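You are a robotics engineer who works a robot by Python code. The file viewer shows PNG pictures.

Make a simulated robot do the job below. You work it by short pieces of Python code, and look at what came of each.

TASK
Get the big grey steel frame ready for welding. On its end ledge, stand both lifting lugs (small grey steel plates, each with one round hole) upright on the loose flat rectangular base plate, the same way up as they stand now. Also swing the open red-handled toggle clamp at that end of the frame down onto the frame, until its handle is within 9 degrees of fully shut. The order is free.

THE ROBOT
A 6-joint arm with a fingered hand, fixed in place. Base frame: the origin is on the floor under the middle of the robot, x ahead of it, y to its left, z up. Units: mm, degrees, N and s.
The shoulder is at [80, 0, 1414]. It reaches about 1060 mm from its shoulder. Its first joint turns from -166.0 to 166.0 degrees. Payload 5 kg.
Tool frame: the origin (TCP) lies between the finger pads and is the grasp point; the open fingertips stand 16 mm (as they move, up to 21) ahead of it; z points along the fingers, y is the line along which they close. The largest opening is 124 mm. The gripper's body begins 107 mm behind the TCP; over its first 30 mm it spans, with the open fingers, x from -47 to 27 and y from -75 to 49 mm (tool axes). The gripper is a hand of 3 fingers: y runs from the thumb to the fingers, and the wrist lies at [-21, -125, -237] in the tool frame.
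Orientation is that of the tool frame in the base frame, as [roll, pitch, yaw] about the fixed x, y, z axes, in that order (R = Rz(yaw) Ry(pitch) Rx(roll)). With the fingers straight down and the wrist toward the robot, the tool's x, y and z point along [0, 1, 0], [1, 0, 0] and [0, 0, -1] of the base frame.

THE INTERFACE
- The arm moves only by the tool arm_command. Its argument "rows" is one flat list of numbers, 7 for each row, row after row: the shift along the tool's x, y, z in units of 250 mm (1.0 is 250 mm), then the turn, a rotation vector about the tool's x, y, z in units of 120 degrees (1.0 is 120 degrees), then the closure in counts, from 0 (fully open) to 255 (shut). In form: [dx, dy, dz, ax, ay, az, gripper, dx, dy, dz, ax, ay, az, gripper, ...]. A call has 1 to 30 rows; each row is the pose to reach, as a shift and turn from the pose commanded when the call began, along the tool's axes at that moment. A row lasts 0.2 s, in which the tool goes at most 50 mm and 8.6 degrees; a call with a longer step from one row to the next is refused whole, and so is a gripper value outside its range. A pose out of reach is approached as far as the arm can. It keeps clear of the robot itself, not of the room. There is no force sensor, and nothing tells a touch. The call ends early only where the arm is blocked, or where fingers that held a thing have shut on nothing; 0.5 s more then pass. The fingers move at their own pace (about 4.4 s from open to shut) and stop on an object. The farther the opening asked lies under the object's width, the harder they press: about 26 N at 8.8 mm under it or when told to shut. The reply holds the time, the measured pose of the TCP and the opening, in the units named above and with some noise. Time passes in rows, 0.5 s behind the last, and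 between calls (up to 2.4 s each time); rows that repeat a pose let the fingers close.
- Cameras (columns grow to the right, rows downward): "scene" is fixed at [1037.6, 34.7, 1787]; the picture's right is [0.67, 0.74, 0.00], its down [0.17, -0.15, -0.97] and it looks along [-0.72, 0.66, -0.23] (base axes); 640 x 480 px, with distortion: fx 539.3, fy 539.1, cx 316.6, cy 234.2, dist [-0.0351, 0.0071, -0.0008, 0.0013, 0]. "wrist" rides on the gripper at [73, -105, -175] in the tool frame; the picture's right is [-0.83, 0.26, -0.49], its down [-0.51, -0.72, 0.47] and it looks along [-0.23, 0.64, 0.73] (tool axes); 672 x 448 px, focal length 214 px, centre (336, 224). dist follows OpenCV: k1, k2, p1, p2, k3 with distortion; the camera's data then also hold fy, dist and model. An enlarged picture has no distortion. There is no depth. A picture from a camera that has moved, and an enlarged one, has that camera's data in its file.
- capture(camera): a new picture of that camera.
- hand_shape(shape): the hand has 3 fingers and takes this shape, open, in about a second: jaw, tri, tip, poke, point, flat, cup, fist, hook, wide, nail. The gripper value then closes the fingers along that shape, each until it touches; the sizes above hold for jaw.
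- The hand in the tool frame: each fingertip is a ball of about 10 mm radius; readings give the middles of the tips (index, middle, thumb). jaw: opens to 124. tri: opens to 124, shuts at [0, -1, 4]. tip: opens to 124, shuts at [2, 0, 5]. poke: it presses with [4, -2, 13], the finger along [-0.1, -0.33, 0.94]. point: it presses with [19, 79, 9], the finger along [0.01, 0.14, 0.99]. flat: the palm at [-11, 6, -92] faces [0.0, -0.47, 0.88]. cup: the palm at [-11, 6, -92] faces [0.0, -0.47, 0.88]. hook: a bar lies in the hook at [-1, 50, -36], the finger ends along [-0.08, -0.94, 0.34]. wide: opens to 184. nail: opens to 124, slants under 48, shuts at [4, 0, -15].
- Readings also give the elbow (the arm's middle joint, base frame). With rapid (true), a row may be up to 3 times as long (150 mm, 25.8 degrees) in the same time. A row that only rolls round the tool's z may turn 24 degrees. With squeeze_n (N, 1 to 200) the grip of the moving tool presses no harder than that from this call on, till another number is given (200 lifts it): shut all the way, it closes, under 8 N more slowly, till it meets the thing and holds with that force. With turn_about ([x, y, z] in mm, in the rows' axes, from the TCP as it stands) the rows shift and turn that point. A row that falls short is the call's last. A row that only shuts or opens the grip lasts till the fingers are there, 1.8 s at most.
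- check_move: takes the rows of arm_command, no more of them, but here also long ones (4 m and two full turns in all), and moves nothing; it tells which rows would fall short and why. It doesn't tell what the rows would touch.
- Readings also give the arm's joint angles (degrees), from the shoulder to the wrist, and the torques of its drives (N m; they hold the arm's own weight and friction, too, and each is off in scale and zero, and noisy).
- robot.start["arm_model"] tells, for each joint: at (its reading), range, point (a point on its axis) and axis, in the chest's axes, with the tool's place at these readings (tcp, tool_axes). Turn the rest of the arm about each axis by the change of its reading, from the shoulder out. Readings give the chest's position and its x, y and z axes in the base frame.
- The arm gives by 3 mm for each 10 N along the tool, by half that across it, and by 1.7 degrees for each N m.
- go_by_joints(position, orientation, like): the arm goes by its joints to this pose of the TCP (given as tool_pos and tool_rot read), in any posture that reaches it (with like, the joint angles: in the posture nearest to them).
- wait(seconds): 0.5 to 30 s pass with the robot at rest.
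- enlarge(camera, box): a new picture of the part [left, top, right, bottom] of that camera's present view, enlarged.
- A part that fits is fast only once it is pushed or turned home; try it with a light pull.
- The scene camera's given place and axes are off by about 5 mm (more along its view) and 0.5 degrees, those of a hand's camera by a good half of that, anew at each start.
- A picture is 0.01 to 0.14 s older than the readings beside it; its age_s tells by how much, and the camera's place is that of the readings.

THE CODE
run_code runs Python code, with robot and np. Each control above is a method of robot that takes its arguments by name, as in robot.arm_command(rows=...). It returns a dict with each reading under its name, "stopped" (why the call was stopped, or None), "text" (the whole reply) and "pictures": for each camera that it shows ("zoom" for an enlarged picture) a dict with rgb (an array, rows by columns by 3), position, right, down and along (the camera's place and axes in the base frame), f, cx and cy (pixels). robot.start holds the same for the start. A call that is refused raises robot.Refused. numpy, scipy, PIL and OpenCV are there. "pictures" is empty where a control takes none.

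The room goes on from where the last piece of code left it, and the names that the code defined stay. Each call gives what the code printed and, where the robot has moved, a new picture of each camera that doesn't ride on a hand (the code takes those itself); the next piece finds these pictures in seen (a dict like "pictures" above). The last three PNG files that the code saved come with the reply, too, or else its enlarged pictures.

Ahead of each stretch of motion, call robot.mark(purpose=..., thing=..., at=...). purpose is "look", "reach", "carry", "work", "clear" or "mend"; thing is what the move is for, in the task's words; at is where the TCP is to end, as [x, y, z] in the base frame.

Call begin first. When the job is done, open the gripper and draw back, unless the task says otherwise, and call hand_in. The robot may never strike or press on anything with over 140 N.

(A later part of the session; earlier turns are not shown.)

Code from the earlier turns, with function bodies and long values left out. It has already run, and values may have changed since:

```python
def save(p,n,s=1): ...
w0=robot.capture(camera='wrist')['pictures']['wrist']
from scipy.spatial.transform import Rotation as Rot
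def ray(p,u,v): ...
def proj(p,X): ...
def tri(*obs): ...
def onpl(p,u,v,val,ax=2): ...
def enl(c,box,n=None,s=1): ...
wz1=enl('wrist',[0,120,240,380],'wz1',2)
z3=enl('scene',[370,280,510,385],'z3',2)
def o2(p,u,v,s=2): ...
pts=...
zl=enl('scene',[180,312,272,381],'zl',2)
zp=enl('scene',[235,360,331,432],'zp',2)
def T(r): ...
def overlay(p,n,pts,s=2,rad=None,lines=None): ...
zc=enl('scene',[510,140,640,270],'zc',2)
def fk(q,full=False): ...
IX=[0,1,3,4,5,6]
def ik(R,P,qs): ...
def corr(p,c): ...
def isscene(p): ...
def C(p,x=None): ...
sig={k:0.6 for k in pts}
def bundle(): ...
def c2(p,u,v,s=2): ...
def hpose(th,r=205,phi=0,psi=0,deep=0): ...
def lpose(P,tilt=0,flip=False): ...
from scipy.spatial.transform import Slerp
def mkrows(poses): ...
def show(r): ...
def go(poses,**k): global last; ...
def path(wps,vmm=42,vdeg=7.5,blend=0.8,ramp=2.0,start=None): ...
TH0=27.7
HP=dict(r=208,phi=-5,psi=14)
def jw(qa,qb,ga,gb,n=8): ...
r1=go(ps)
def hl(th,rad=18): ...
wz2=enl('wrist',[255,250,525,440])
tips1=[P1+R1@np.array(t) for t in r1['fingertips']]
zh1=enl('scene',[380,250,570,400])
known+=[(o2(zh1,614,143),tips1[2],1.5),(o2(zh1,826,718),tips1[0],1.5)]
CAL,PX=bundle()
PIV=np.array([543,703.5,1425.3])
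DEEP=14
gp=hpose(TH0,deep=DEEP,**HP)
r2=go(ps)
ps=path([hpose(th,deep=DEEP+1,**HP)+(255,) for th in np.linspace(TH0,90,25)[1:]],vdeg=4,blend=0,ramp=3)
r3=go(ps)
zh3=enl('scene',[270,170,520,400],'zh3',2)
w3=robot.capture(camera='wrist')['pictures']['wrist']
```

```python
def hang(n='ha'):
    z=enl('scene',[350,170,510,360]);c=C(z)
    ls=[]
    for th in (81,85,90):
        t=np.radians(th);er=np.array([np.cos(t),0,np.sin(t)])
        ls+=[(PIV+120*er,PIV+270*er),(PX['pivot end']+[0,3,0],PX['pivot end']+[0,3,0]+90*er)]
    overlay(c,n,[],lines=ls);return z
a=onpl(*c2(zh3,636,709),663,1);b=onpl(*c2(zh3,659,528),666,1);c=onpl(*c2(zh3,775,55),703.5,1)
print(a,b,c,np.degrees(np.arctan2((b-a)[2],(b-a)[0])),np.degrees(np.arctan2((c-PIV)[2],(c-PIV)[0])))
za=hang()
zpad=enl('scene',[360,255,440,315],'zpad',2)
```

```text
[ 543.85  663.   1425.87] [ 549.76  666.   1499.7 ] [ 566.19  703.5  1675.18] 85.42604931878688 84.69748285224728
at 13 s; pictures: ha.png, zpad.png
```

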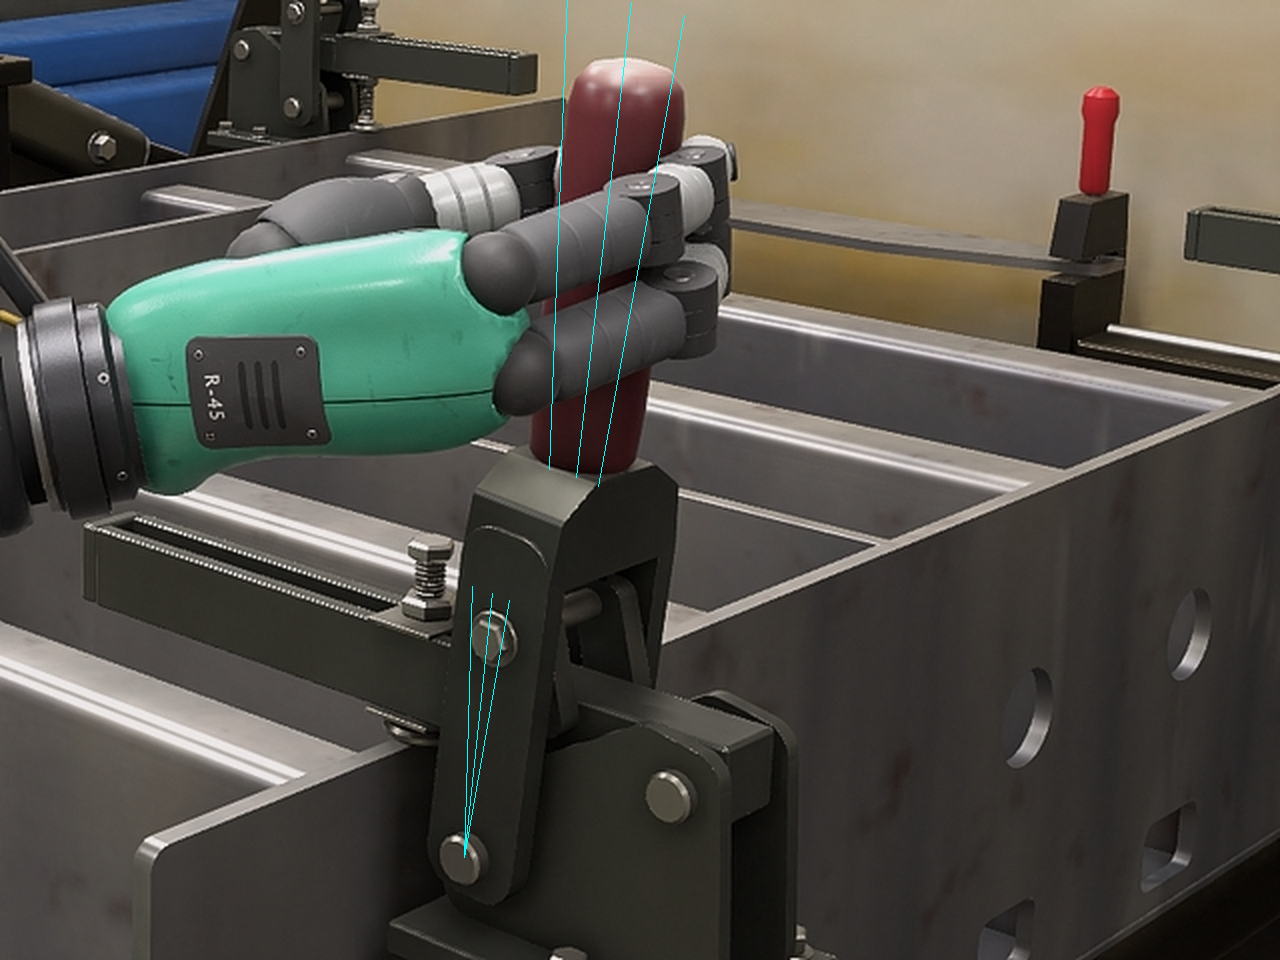

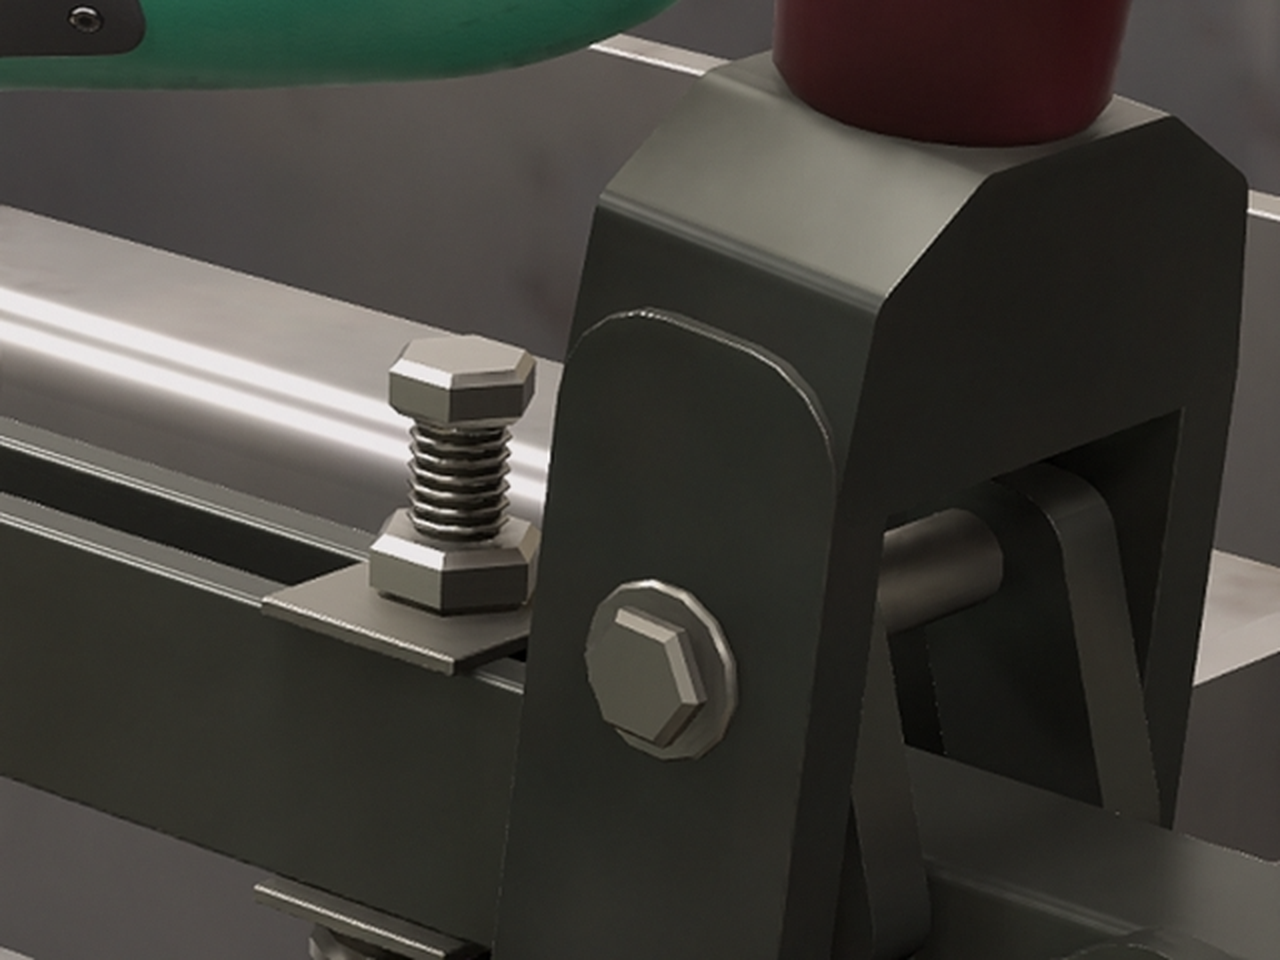

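```python
def jac(q,pt=(0,0,0)):
    q=np.array(q,float);J=[]
    for i in IX:
        d=np.zeros(7);d[i]=.01;Ra,Pa=fk(q+d);Rb,Pb=fk(q-d)
        J.append((Pa+Ra@pt-Pb-Rb@pt)/np.radians(.02)/1000)
    return np.array(J)
J=jac(r3['joint angles'],(0,0,-14));np.set_printoptions(precision=3);print(J);np.set_printoptions(precision=2)
for r in (robot.start,r1,r2,r3):
    R,P,F=fk(np.array(r['joint angles']),True);print(np.array(r['joint torques'])[IX],F[5]-F[3],np.hypot(*(F[5]-F[3])[:2]),P-r['tool_pos'])
```

```text
[[ 0.707 -0.472 -0.   ]
 [-0.12  -0.185  0.85 ]
 [-0.204 -0.313  0.462]
 [-0.144  0.105 -0.006]
 [-0.072 -0.037  0.242]
 [ 0.015 -0.022  0.031]]
[ 6.11 21.58  3.16 -0.18  0.85 -0.27] [167.5  172.79 281.35] 240.6459178963894 [ 0.39 -1.24  2.01]
[ 6.19 25.61  3.62  0.92  1.36 -0.62] [182.18 157.25 281.34] 240.66208248430868 [-0.25 -0.55 -0.57]
[ 8.6  26.51  5.4  -0.14  0.86 -0.49] [217.06 212.56 211.59] 303.80708671690013 [ 0.94 -1.46  1.36]
[-9.45 24.84 11.87  4.01  2.98 -1.08] [117.81 181.36 300.5 ] 216.26345162774774 [-2.1  -1.59  2.76]
at 13 s; pictures: none, as the robot has not moved
```

```python
robot.mark(purpose='work',thing='red-handled toggle clamp',at=[float(x) for x in hpose(94,deep=DEEP+1,**HP)[1]])
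r4=go([hpose(th,deep=DEEP+1,**HP)+(255,) for th in (91,92.2,93.3,94)])
za=hang()
```

```text
{'time': 13.6, 'stopped': None, 'tool_pos': [548.1, 721.3, 1633.5], 'tool_rot': [13.4, -75.6, -107.5], 'finger_gap': 14.3, 'fingertips': [[7.7, 29.8, 5.4], [-16.9, 13.5, 5.6], [3.3, -5.4, -0.6]], 'joint angles': [-57.1, 61.6, 0.0, 88.4, -11.9, -47.2, 101.8], 'joint torques': [-18.77, 24.06, -0.69, 14.79, 6.25, 3.98, -1.25]}
err [18.6  3.3 -3. ] [-0.27  0.71  0.48]
at 14 s; pictures: scene, ha.png
```

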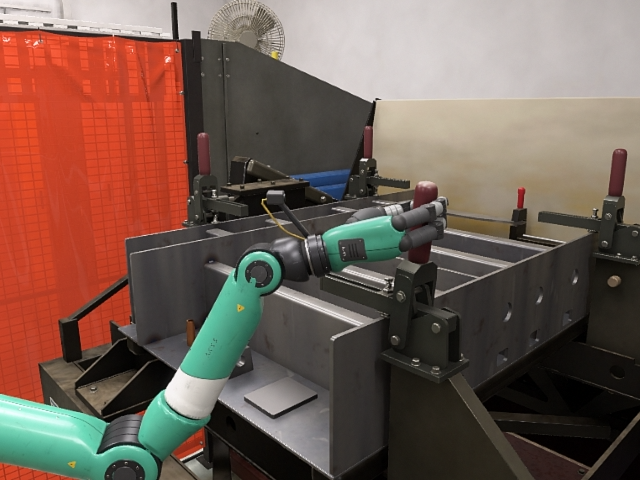

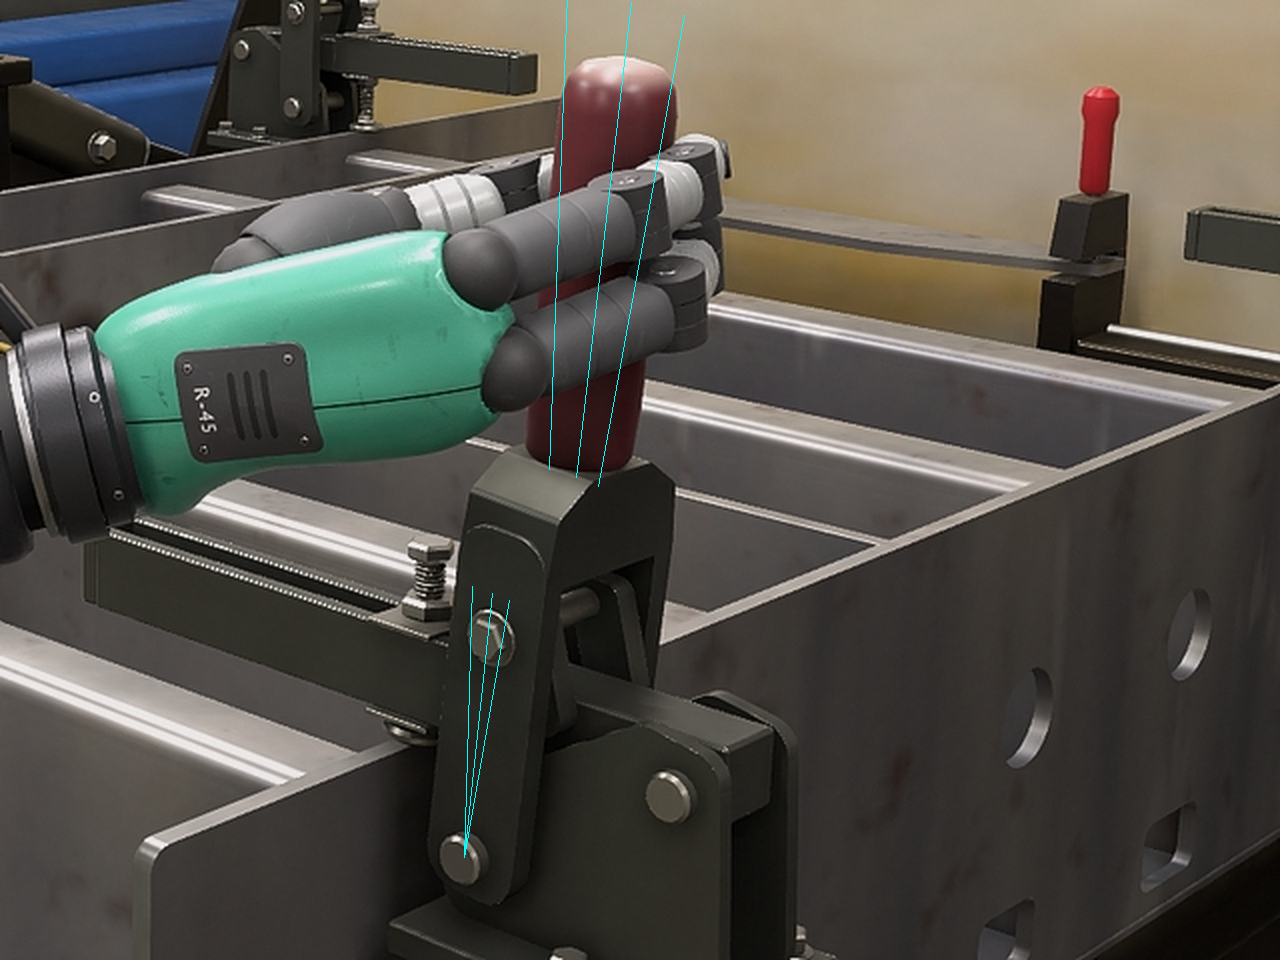

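```python
robot.mark(purpose='clear',thing='red-handled toggle clamp',at=[float(x) for x in hpose(85.5,deep=-45,**HP)[1]])
r5=go([hpose(th,deep=DEEP+1,**HP)+(115,) for th in (92.5,90.5,88.5,87,86,85.5)]+[hpose(85.5,deep=DEEP+1,**HP)+(110,)])
za=hang()
```

```text
{'time': 15.5, 'stopped': None, 'tool_pos': [560.7, 717.5, 1637.6], 'tool_rot': [-17.2, -75.7, -78.1], 'finger_gap': 70.3, 'fingertips': [[8.0, 44.1, 4.6], [-16.9, 44.9, 4.8], [0.5, -46.2, 3.8]], 'joint angles': [-56.6, 64.0, 0.0, 87.1, -12.2, -53.3, 107.6], 'joint torques': [5.7, 23.7, -0.57, 3.09, 0.16, 1.69, -0.5]}
err [-0.17 -0.5   1.42] [ 0.05 -0.3   0.21]
at 16 s; pictures: scene, ha.png
```

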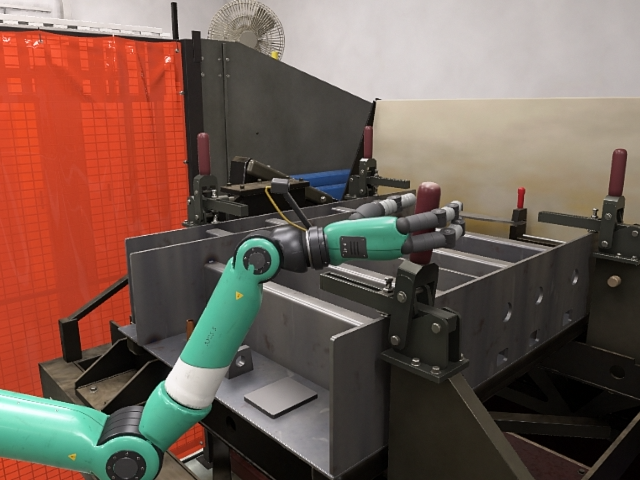

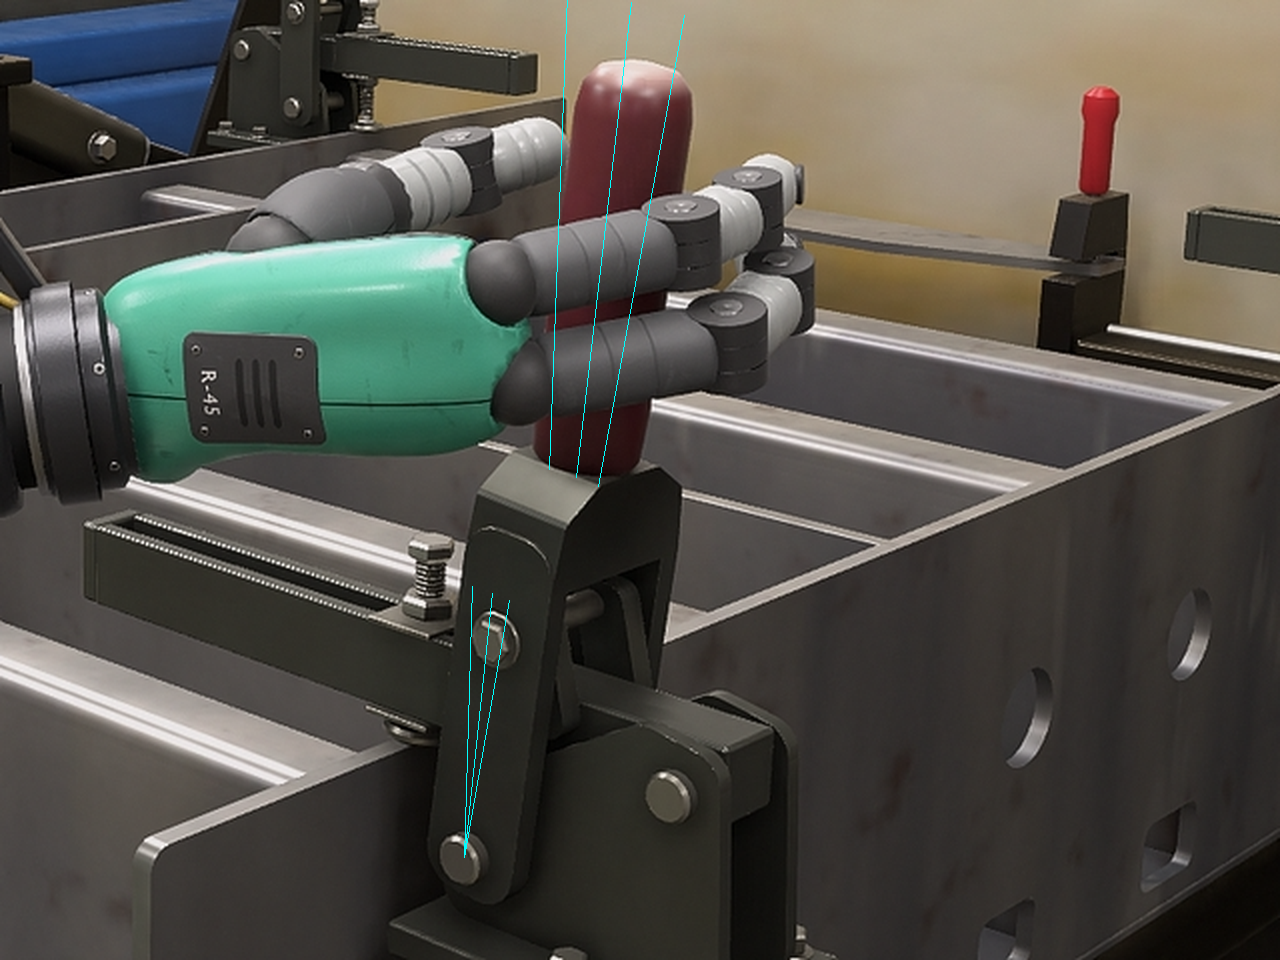

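```python
Z=1195.3
def lugs(Z):
    for n,(u,v) in dict(l1a=(292,695),l1b=(345,728),l2a=(616,903),l2b=(675,939),l2c=(1023,800),noz=(165,450),wall=(1280,668),edge=(0,825)).items():
        print(n,onpl(*c2(zl,u,v),Z))
    for n,(u,v) in dict(pa=(115,478),pb=(513,735),pc=(1110,438),pd=(703,217)).items():
        print(n,onpl(*c2(zp,u,v),Z+10))
    xf=onpl(*c2(zl,675,939),Z)[0]
    for n,(u,v) in dict(t1=(695,587),t2=(977,482),hl=(777,700),hr=(908,660),ht=(850,602),hb=(835,757)).items(): print(n,onpl(*c2(zl,u,v),xf,0))
lugs(Z)
sc=C(robot.start['pictures']['scene'])
for z in (1150,1100,1050,1000):
    print(z,[onpl(sc,u,v,z) for u,v in ((39,364),(165,478),(77,392),(104,418),(165,392))],[onpl(*c2(w0,u,v),z) for u,v in ((705,218),(315,890),(250,890))])
zf=enl('scene',[20,310,250,480],'zf',2)
save(robot.start['pictures']['scene'],'s0',2)
```

```text
l1a [ -15.02  633.03 1195.3 ]
l1b [   2.06  633.16 1195.3 ]
l2a [  86.4   632.62 1195.3 ]
l2b [ 103.12  632.89 1195.3 ]
l2c [ 103.43  702.23 1195.3 ]
noz [-118.44  668.14 1195.3 ]
wall [  94.91  763.83 1195.3 ]
edge [  -7.26  572.6  1195.3 ]
pa [ 197.43  606.27 1205.3 ]
pb [ 297.54  606.62 1205.3 ]
pc [ 296.08  728.31 1205.3 ]
pd [ 196.11  727.72 1205.3 ]
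t1 [ 103.12  639.75 1254.84]
t2 [ 103.12  695.42 1255.16]
hl [ 103.12  654.4  1230.01]
hr [ 103.12  680.32 1228.25]
ht [ 103.12  669.35 1242.32]
hb [ 103.12  665.18 1216.1 ]
1150 [array([-370.32,  364.4 , 1150.  ]), array([ 254.36,  394.11, 1150.  ]), array([-158.77,  386.61, 1150.  ]), array([  -8.97,  390.18, 1150.  ]), array([ -20.1,  538.1, 1150. ])] [array([2244.43,  461.15, 1150.  ]), array([ 359.26,  476.86, 1150.  ]), array([ 348.83,  531.78, 1150.  ])]
1100 [array([-481.35,  390.32, 1100.  ]), array([ 192.44,  422.36, 1100.  ]), array([-253.17,  414.28, 1100.  ]), array([ -91.59,  418.13, 1100.  ]), array([-103.6 ,  577.68, 1100.  ])] [array([2364.54,  458.18, 1100.  ]), array([ 349.54,  474.97, 1100.  ]), array([ 338.4 ,  533.67, 1100.  ])]
1050 [array([-592.38,  416.24, 1050.  ]), array([ 130.52,  450.62, 1050.  ]), array([-347.57,  441.94, 1050.  ]), array([-174.21,  446.08, 1050.  ]), array([-187.09,  617.26, 1050.  ])] [array([2484.64,  455.21, 1050.  ]), array([ 339.83,  473.07, 1050.  ]), array([ 327.97,  535.55, 1050.  ])]
1000 [array([-703.4 ,  442.16, 1000.  ]), array([  68.6 ,  478.88, 1000.  ]), array([-441.97,  469.61, 1000.  ]), array([-256.84,  474.03, 1000.  ]), array([-270.59,  656.83, 1000.  ])] [array([2604.74,  452.23, 1000.  ]), array([ 330.11,  471.18, 1000.  ]), array([ 317.53,  537.44, 1000.  ])]
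at 16 s; pictures: zf.png, s0.png
```

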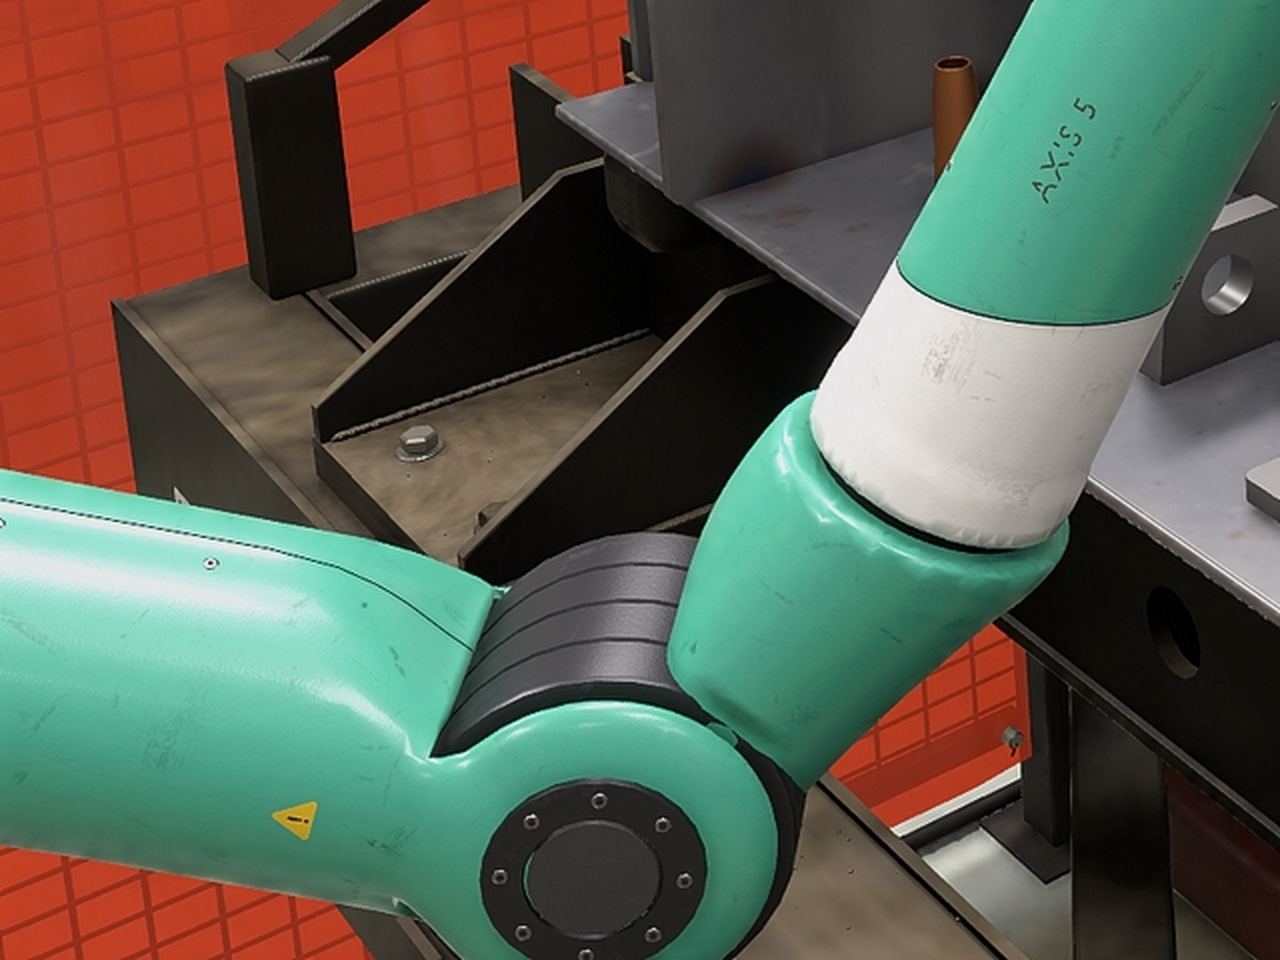

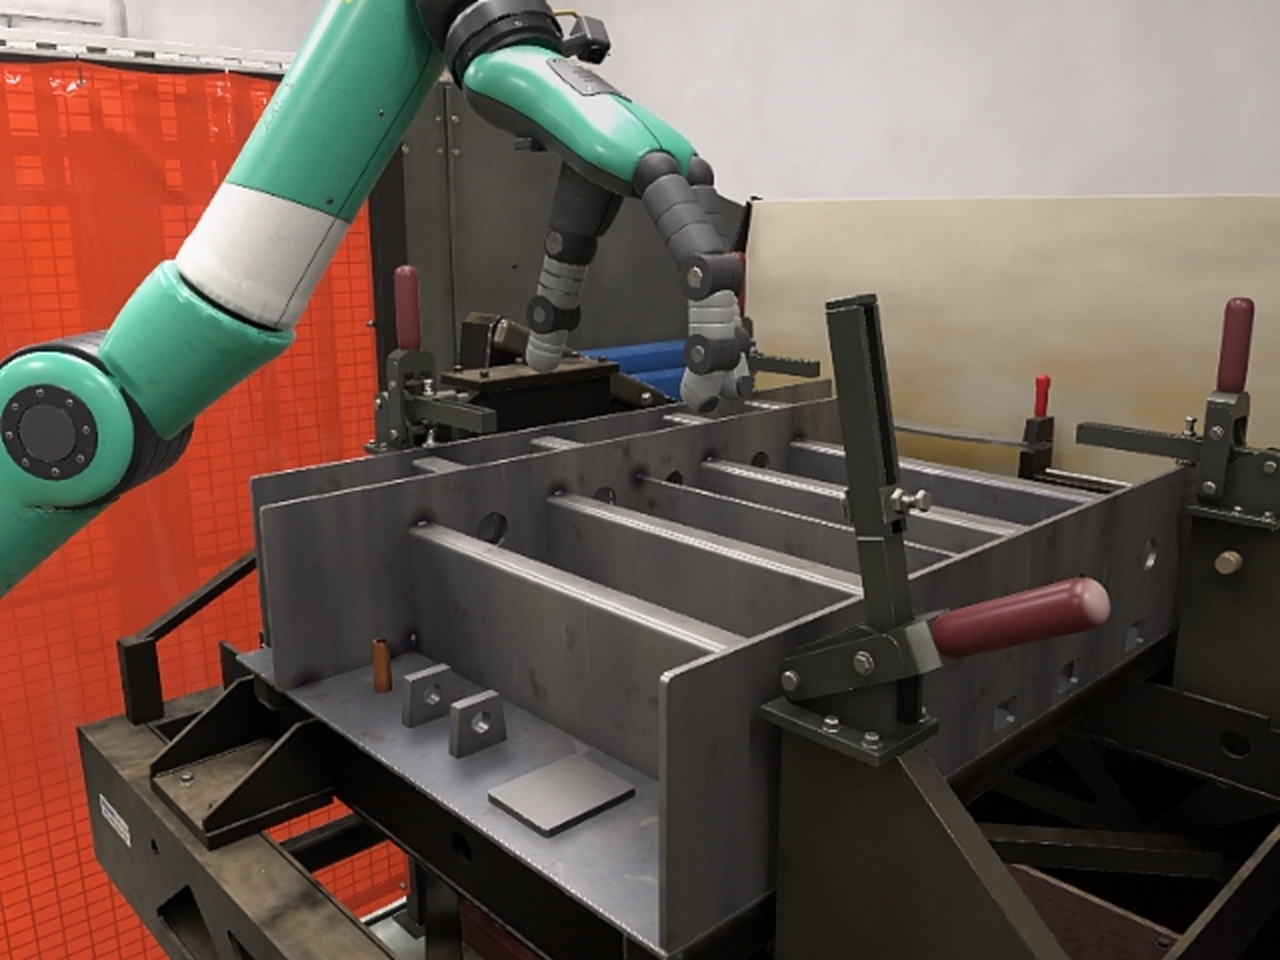

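```python
TILT=65
RL=lpose([0,0,0],TILT)[0]
G2=np.array([94.9,646.6,1240.8])
pre2=(RL,G2-55*RL[:,2],150)
back=hpose(85.5,deep=-55,**HP)
mid=Slerp([0,1],Rot.from_matrix([back[0],RL]))(0.35).as_matrix()
ps=path([back+(110,),(mid,np.array([390,615,1560.]),125),(RL,G2-75*RL[:,2]+[15,0,35],150),pre2],vmm=44,blend=0.8)
q=np.array(last['joint angles'])
for R,P,g in ps:
    q,e=ik(R,P,q);F=fk(q,True)[2];print(P,q,round(e,1),F[3],F[5])
print(robot.check_move(rows=mkrows(ps+[(RL,G2,150),(RL,G2+[180,20,30],150),(RL,G2+[-101,-60,30],150),(RL,G2+[-101,0,0],150)]))['text'])
```

```text
[ 559.76  707.58 1633.65] [-56.26  62.84   0.    89.3  -11.76 -54.55 107.38] 0.0 [ 295.07  321.97 1260.1 ] [ 410.08  494.11 1567.03]
[ 555.75  677.42 1626.08] [-54.89  59.96   0.    95.66  -9.68 -57.89 105.83] 0.0 [ 297.94  310.   1240.79] [ 406.12  463.84 1559.7 ]
[ 536.77  650.31 1614.35] [-54.67  56.89   0.   103.03  -8.57 -63.03 103.76] 0.0 [ 293.44  301.14 1220.74] [ 388.08  434.62 1552.84]
[ 501.    638.97 1600.54] [-56.8   54.69   0.   109.31  -9.72 -69.16 101.34] 0.0 [ 277.9   302.43 1206.73] [ 354.33  419.17 1549.66]
[ 462.11  630.57 1586.33] [-59.72  52.95   0.   114.89 -11.72 -75.28  98.79] 0.0 [ 259.    306.53 1195.88] [ 317.65  406.91 1547.38]
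[ 423.21  622.17 1572.13] [-63.06  51.54   0.   119.89 -14.27 -81.17  96.14] 0.0 [ 238.34  311.56 1187.21] [ 280.95  395.34 1545.31]
[ 386.71  615.13 1553.56] [-66.66  49.79   0.   124.2  -17.25 -85.94  93.64] 0.0 [ 215.63  314.36 1176.62] [ 246.54  385.92 1538.55]
[ 354.19  610.35 1527.72] [-70.29  47.08   0.   127.79 -20.43 -88.94  91.64] 0.0 [ 191.52  311.4  1160.71] [ 215.95  379.52 1523.8 ]
[ 322.96  606.29 1499.56] [-74.12  44.03   0.   130.82 -23.87 -91.07  89.98] 0.0 [ 166.69  304.72 1143.46] [ 186.56  374.43 1506.53]
[ 291.72  602.24 1471.4 ] [-78.22  40.98   0.   133.33 -27.63 -92.77  88.59] 0.0 [ 141.61  295.57 1126.94] [ 157.14  369.9  1489.3 ]
[ 260.48  598.18 1443.24] [-82.58  37.92   0.   135.29 -31.63 -94.09  87.58] 0.0 [ 116.96  283.78 1111.25] [ 127.69  365.92 1472.09]
[ 229.24  594.12 1415.08] [-87.13  34.89   0.   136.67 -35.79 -95.09  87.03] 0.0 [  93.5   269.44 1096.56] [  98.2   362.49 1454.87]
[ 198.01  590.07 1386.92] [-91.81  31.94   0.   137.44 -39.99 -95.89  87.03] 0.0 [  72.    252.95 1083.09] [  68.66  359.61 1437.61]
[ 166.77  586.01 1358.76] [-96.53  29.14   0.   137.59 -44.1  -96.61  87.59] 0.0 [  53.05  235.03 1071.1 ] [  39.08  357.27 1420.29]
[ 135.56  581.98 1330.59] [-101.22   26.55    0.    137.1   -47.98  -97.37   88.71] 0.0 [  37.    216.61 1060.76] [   9.46  355.51 1402.84]
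[ 110.39  584.37 1299.46] [-104.74   23.58    0.    135.27  -50.56  -96.45   91.81] 0.0 [  28.5   195.59 1049.81] [ -14.66  359.72 1378.85]
[  98.04  592.96 1273.15] [-106.15   21.06    0.    132.77  -51.38  -94.03   95.8 ] 0.0 [  28.24  178.65 1041.24] [ -26.78  368.75 1354.14]
[  94.9   596.75 1264.04] [-106.44   20.24    0.    131.76  -51.55  -92.99   97.31] 0.0 [  28.85  173.25 1038.61] [ -29.92  372.54 1345.04]
every row is in reach
fingertips at the last pose, as now bent (base frame): [[40.0, 654.0, 1247.0], [40.0, 643.0, 1225.0], [-51.0, 649.0, 1240.0]]
at 16 s; pictures: scene
```

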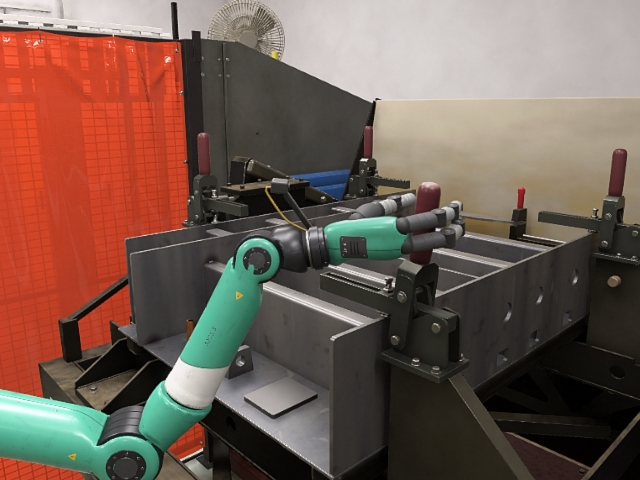

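```python
TILT=58
RL=lpose([0,0,0],TILT)[0]
G2=np.array([94.9,648.8,1242.7])
pre2=(RL,G2-50*RL[:,2],150)
mid=Slerp([0,1],Rot.from_matrix([back[0],RL]))(0.35).as_matrix()
ps=path([back+(110,),(mid,np.array([390,620,1560.]),125),(RL,G2-65*RL[:,2]+[15,0,30],150),pre2],vmm=44,blend=0.8)
t=robot.check_move(rows=mkrows(ps+[(RL,G2,150),(RL,G2+[180,20,30],150),(RL,G2+[-101,-45,30],150),(RL,G2+[-101,0,0],150)]))['text'];print(t)
if t.startswith('every'):
    robot.mark(purpose='reach',thing='lifting lug nearer the base plate',at=[float(x) for x in G2])
    r6=go(ps)
    def luglines(c,yaw=0,th=16):
        V=np.array([[s*th/2,y,z] for s in (-1,1) for y,z in ((-35,0),(35,0),(28,60),(-28,60))])@Rot.from_euler('z',yaw,degrees=True).as_matrix().T+np.array(c)
        return [(V[i+k],V[(i+1)%4+k]) for i in range(4) for k in (0,4)]+[(V[i],V[i+4]) for i in range(4)]
    LL=luglines([94.9,667.5,Z])+luglines([-6.5,667.7,Z])
    w6=robot.capture(camera='wrist')['pictures']['wrist'];overlay(C(w6),'w6',[],lines=LL)
    wz6=enl('wrist',[210,180,420,330]);overlay(C(wz6),'wz6',[],lines=LL)
    R6,P6=T(r6);tips6=[P6+R6@np.array(t) for t in r6['fingertips']]
    z6=enl('scene',[170,305,280,390]);overlay(C(z6),'z6',tips6,rad=10)
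```

```text
every row is in reach
fingertips at the last pose, as now bent (base frame): [[40.0, 656.0, 1248.0], [40.0, 644.0, 1227.0], [-51.0, 651.0, 1241.0]]
{'time': 19.6, 'stopped': None, 'tool_pos': [95.5, 604.6, 1267.1], 'tool_rot': [180.0, -58.0, 90.2], 'finger_gap': 51.3, 'fingertips': [[9.1, 35.0, 4.8], [-14.7, 35.2, 5.8], [-0.1, -36.8, 4.1]], 'joint angles': [-105.6, 25.9, 0.0, 129.6, -50.7, -100.4, 90.2], 'joint torques': [5.8, 15.13, -0.46, 1.76, -0.46, 1.4, -0.46]}
err [ 0.6 -1.8 -2.1] [ 0.  -0.   0.2]
at 20 s; pictures: scene, w6.png, wz6.png, z6.png
```

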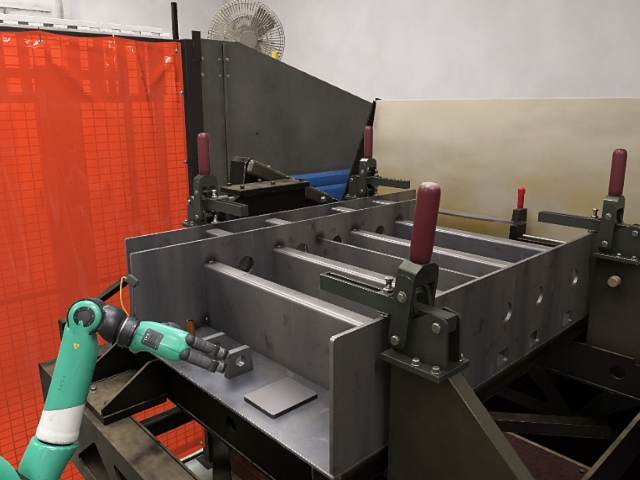

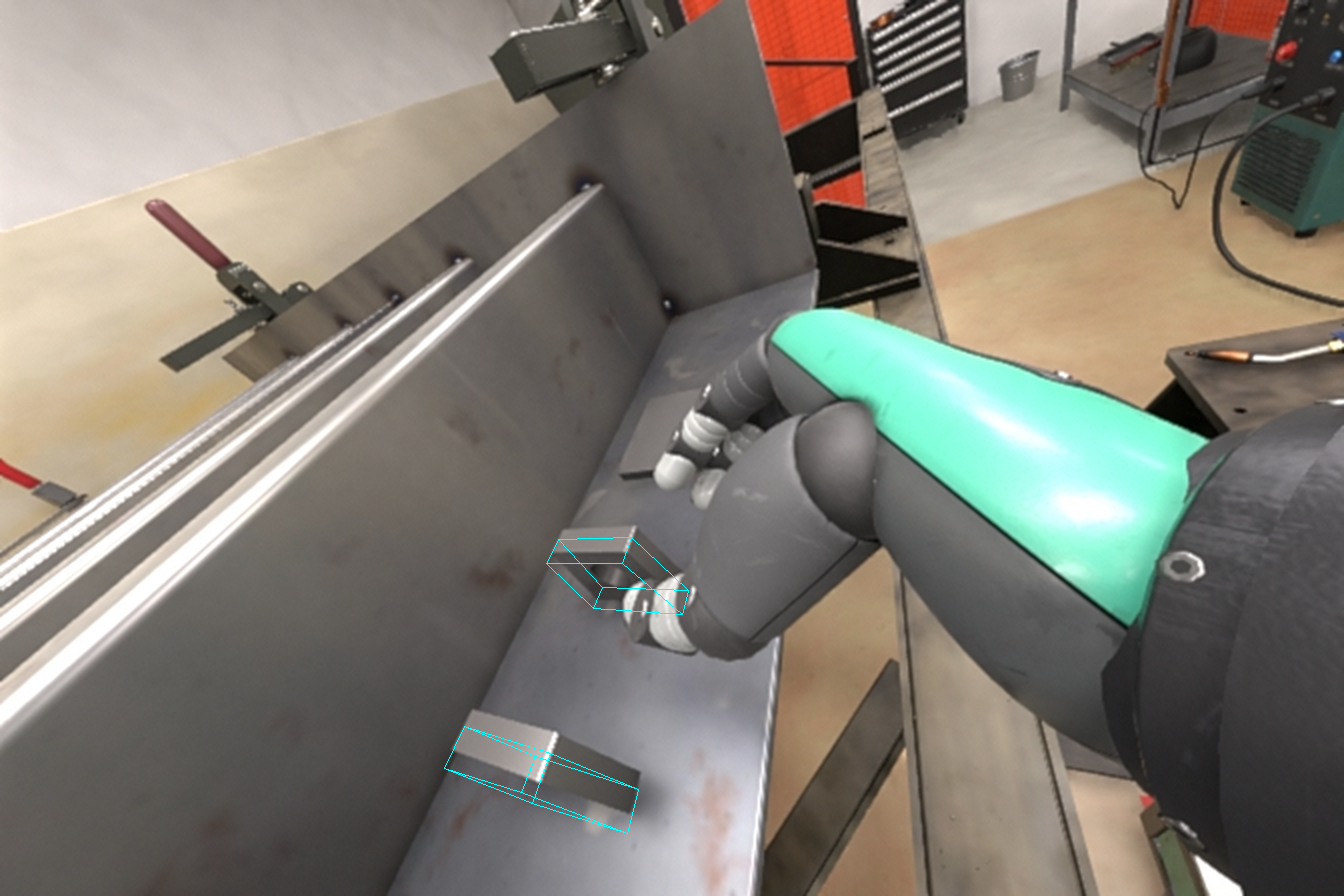

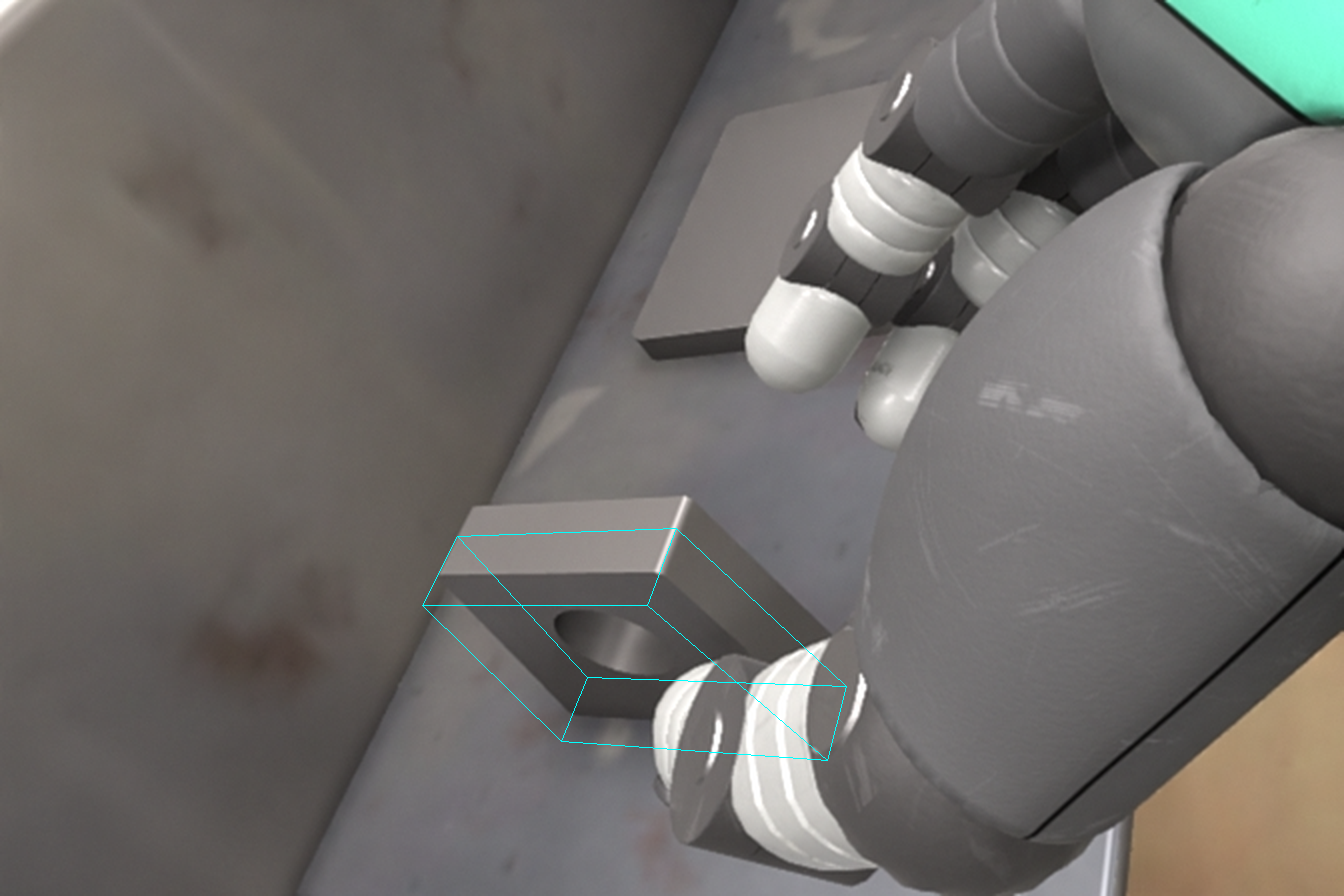

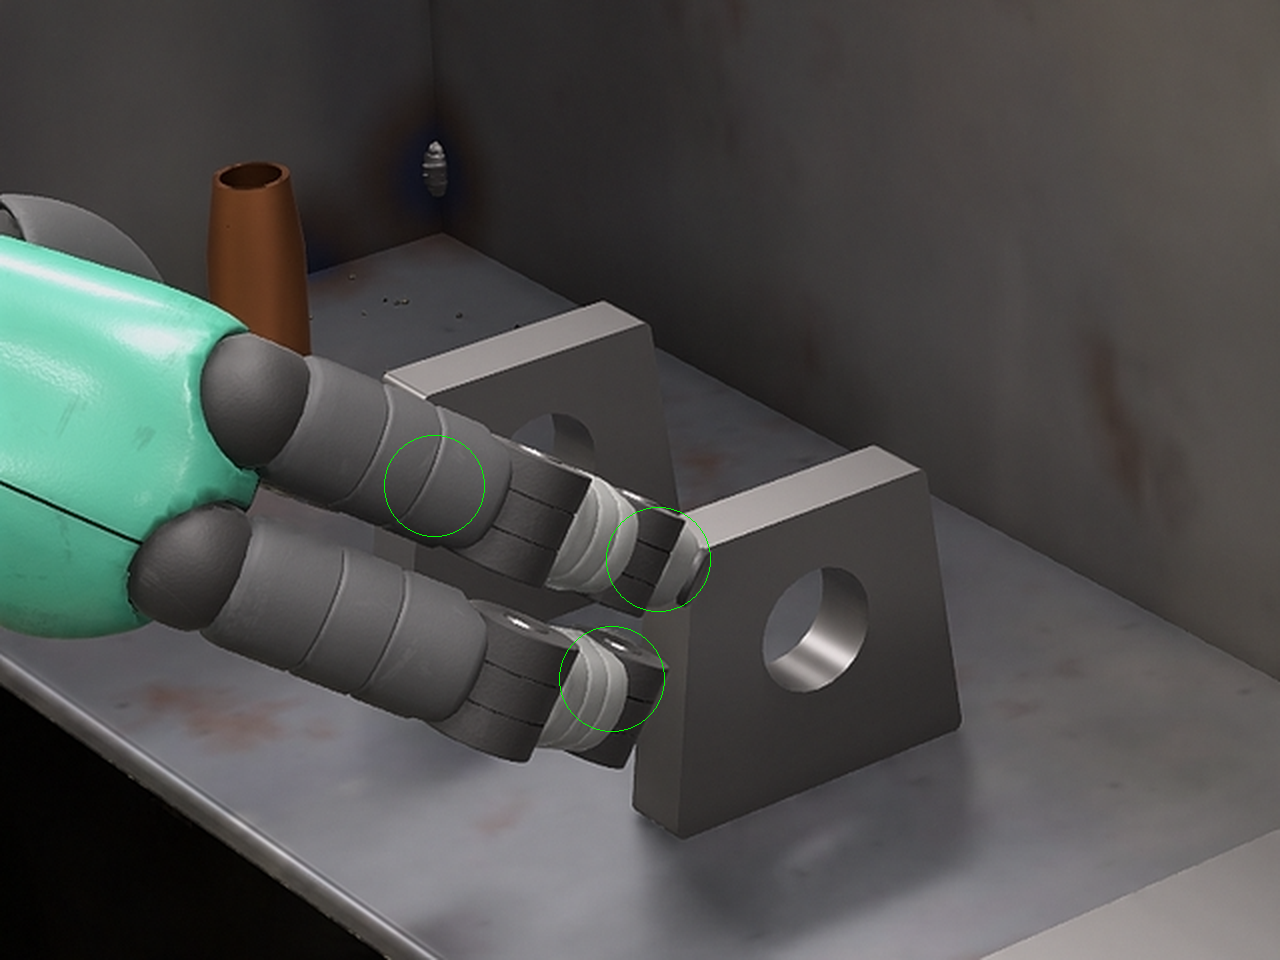

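```python
wz6b=enl('wrist',[210,335,345,425],'wz6b',2)
wz6c=enl('wrist',[295,115,445,250],'wz6c',2)
pts['l2 nl']=(o2(zl,638,552),o2(wz6,658,573));pts['l2 nr']=(o2(zl,695,587),o2(wz6,687,495));pts['l2 fr']=(o2(zl,977,482),o2(wz6,471,507));pts['l2 fl']=(o2(zl,916,451),o2(wz6,438,574))
pts['pl far l']=(o2(zp,703,217),o2(wz6,630,341));pts['pl far r']=(o2(zp,1110,438),o2(wz6,731,116));sig['pl far l']=sig['pl far r']=1.5
known+=[(o2(wz6,798,342),tips6[0],1.0)]
CAL,PX=bundle()
```

```text
cal [ 2.17  1.69 -2.67 -0.16  0.43  0.41 -0.23  3.    4.47  0.02  0.15  0.15 -0.14] cost 13.186647546247556
pivot end [ 543.5   663.37 1425.43] [1.04 1.31 1.12] [0.2, 0.3, 0.5]
hex [ 609.31  666.5  1459.9 ] [0.86 1.32 1.02] [0.9, 0.7, 0.7]
bolt1 [ 581.44  669.9  1404.57] [1.01 1.42 1.2 ] [0.7, 0.7]
bolt2 [ 618.76  669.79 1404.82] [0.95 1.43 1.21] [0.6, 0.6]
cornerA [ 518.02  662.04 1396.2 ] [1.14 1.39 1.21] [0.3, 0.3]
cornerB [ 630.44  662.22 1395.52] [0.93 1.42 1.23] [0.1, 0.1]
frame top corner [ 499.18  572.41 1445.7 ] [2.81 2.92 3.78] [1.4, 1.4]
frame bot corner [ 498.57  573.14 1195.12] [1.77 1.95 2.81] [0.5, 0.5]
handle end [ 762.61  706.92 1537.88] [3.35 4.66 4.02] [0.2, 0.2]
bolt head [ 631.56  703.76 1583.49] [1.21 2.05 1.27] [0.3, 0.7, 0.8]
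far piv [ 543.7  1555.36 1425.55] [ 5.01 20.71  5.21] [0.2, 0.2]
far hex [ 545.38 1550.7  1501.95] [ 4.81 20.01  4.01] [0.1, 0.1]
far piv2 [ 610.79 1568.42 1464.06] [ 3.83 19.03  4.34] [0.2, 0.2]
arm step [ 607.35  689.53 1552.99] [1.94 3.76 1.52] [0.4, 0.4]
l2 nl [  91.76  637.69 1258.01] [1.08 1.31 1.08] [0.1, 0.1]
l2 nr [ 108.29  637.62 1257.86] [1.1  1.26 1.03] [0.2, 0.2]
l2 fr [ 108.28  692.86 1257.95] [1.09 1.41 1.01] [0.0, 0.0]
l2 fl [  92.18  692.17 1258.34] [1.07 1.47 1.05] [0.0, 0.0]
pl far l [ 200.5   724.74 1207.74] [1.67 1.79 1.52] [0.6, 0.6]
pl far r [ 300.46  724.67 1208.04] [1.76 1.62 1.42] [0.7, 0.7]
at 20 s; pictures: wz6b.png, wz6c.png
```

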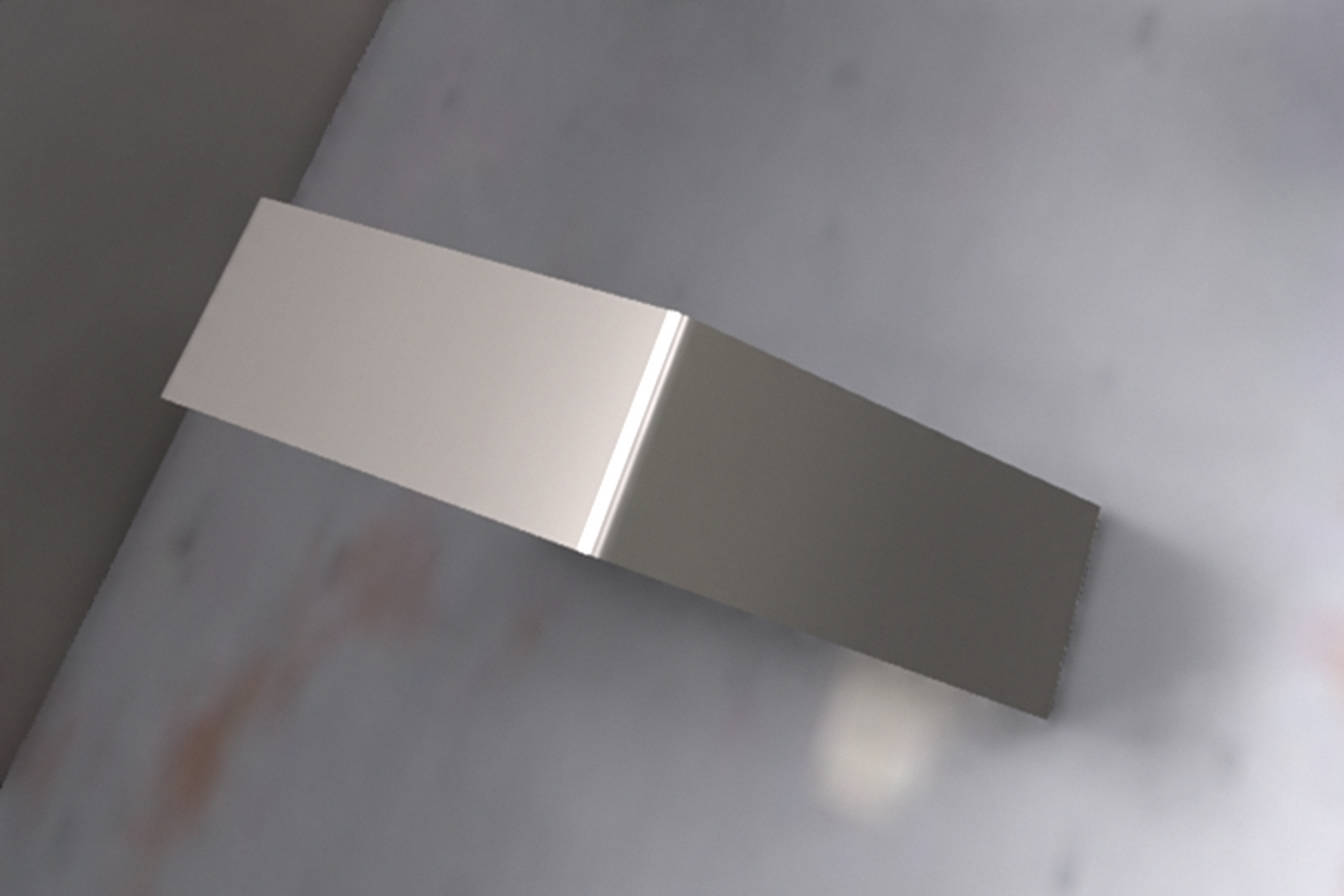

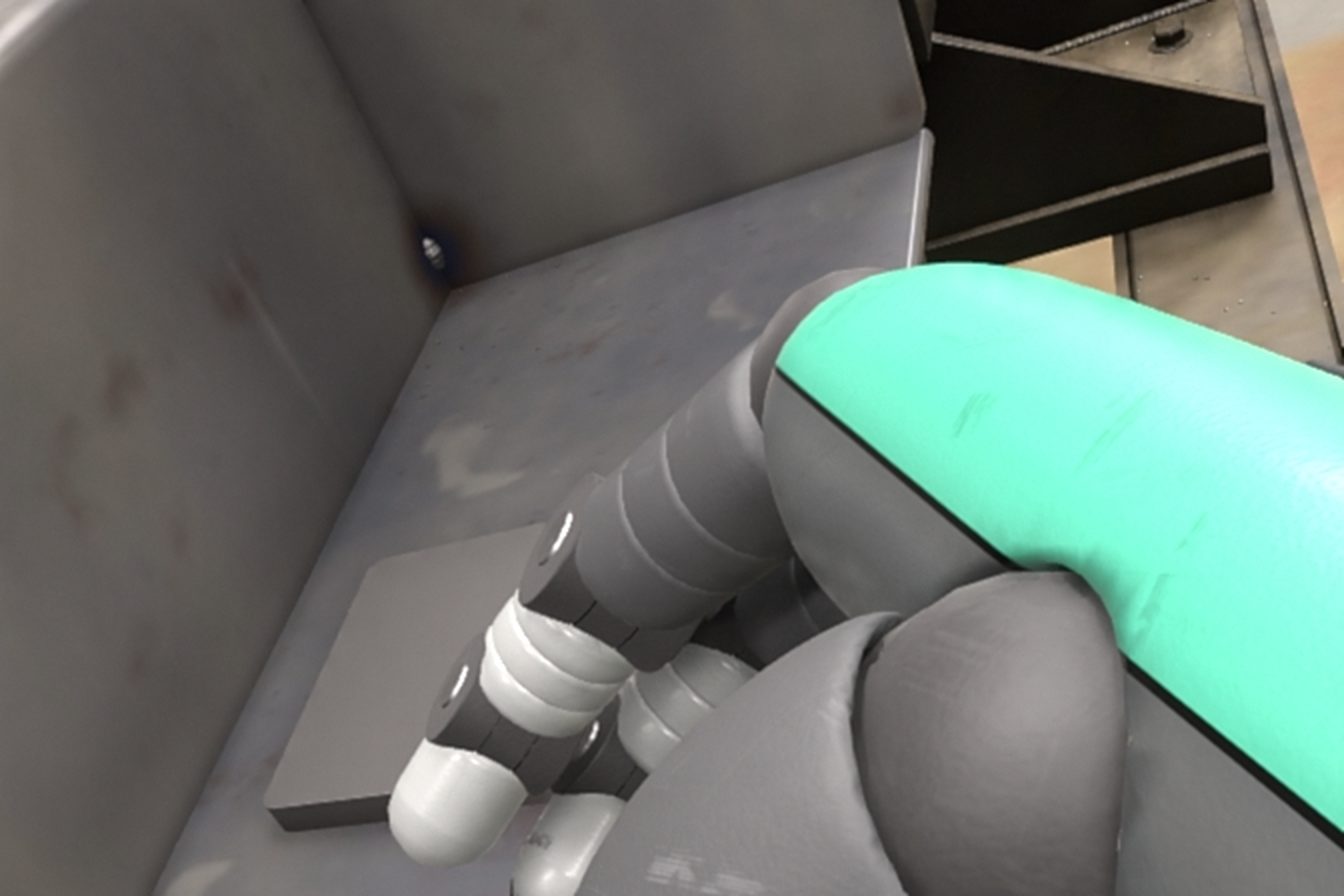

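```python
for a,b in (((310,364),(588,553)),((362,394),(679,313)),((638,302),(262,198)),((582,273),(161,397)),((292,695),(1047,718)),((345,728),(1100,508))): print(*tri(c2(zl,*a),c2(wz6b,*b)))
Z=1198
OFF=np.array([0.5,-1.6,-1.8])
G2=np.array([100.7,646.4,1245.4])
robot.mark(purpose='reach',thing='lifting lug nearer the base plate',at=[float(x) for x in G2])
r7=go(path([(RL,G2-OFF,185)],vmm=20)+[(RL,G2-OFF,255)])
LL=luglines([100.1,665.1,Z])
wz7=enl('wrist',[230,170,410,300]);overlay(C(wz7),'wz7',[],lines=LL)
z7=enl('scene',[170,305,280,390]);overlay(C(z7),'z7',[],lines=LL)
```

```text
[  -8.06  637.68 1258.43] [0.2, 0.2]
[   7.98  638.01 1258.03] [0.2, 0.2]
[   8.17  693.11 1257.86] [0.1, 0.1]
[  -7.87  692.19 1258.62] [0.0, 0.0]
[  -8.21  630.74 1199.23] [0.4, 0.4]
[   7.71  631.32 1198.58] [0.3, 0.3]
{'time': 22.4, 'stopped': None, 'tool_pos': [100.4, 646.9, 1246.7], 'tool_rot': [180.0, -58.0, 90.2], 'finger_gap': 12.3, 'fingertips': [[7.5, 13.8, 3.9], [-15.4, 14.7, 5.5], [0.4, -15.8, 2.7]], 'joint angles': [-103.4, 26.7, 0.0, 122.2, -48.1, -95.4, 94.5], 'joint torques': [6.14, 16.17, -0.68, 2.82, -0.88, 1.48, -0.38]}
err [ 0.2 -1.1 -0.5] [-0.  -0.   0.2]
at 22 s; pictures: scene, wz7.png, z7.png
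```

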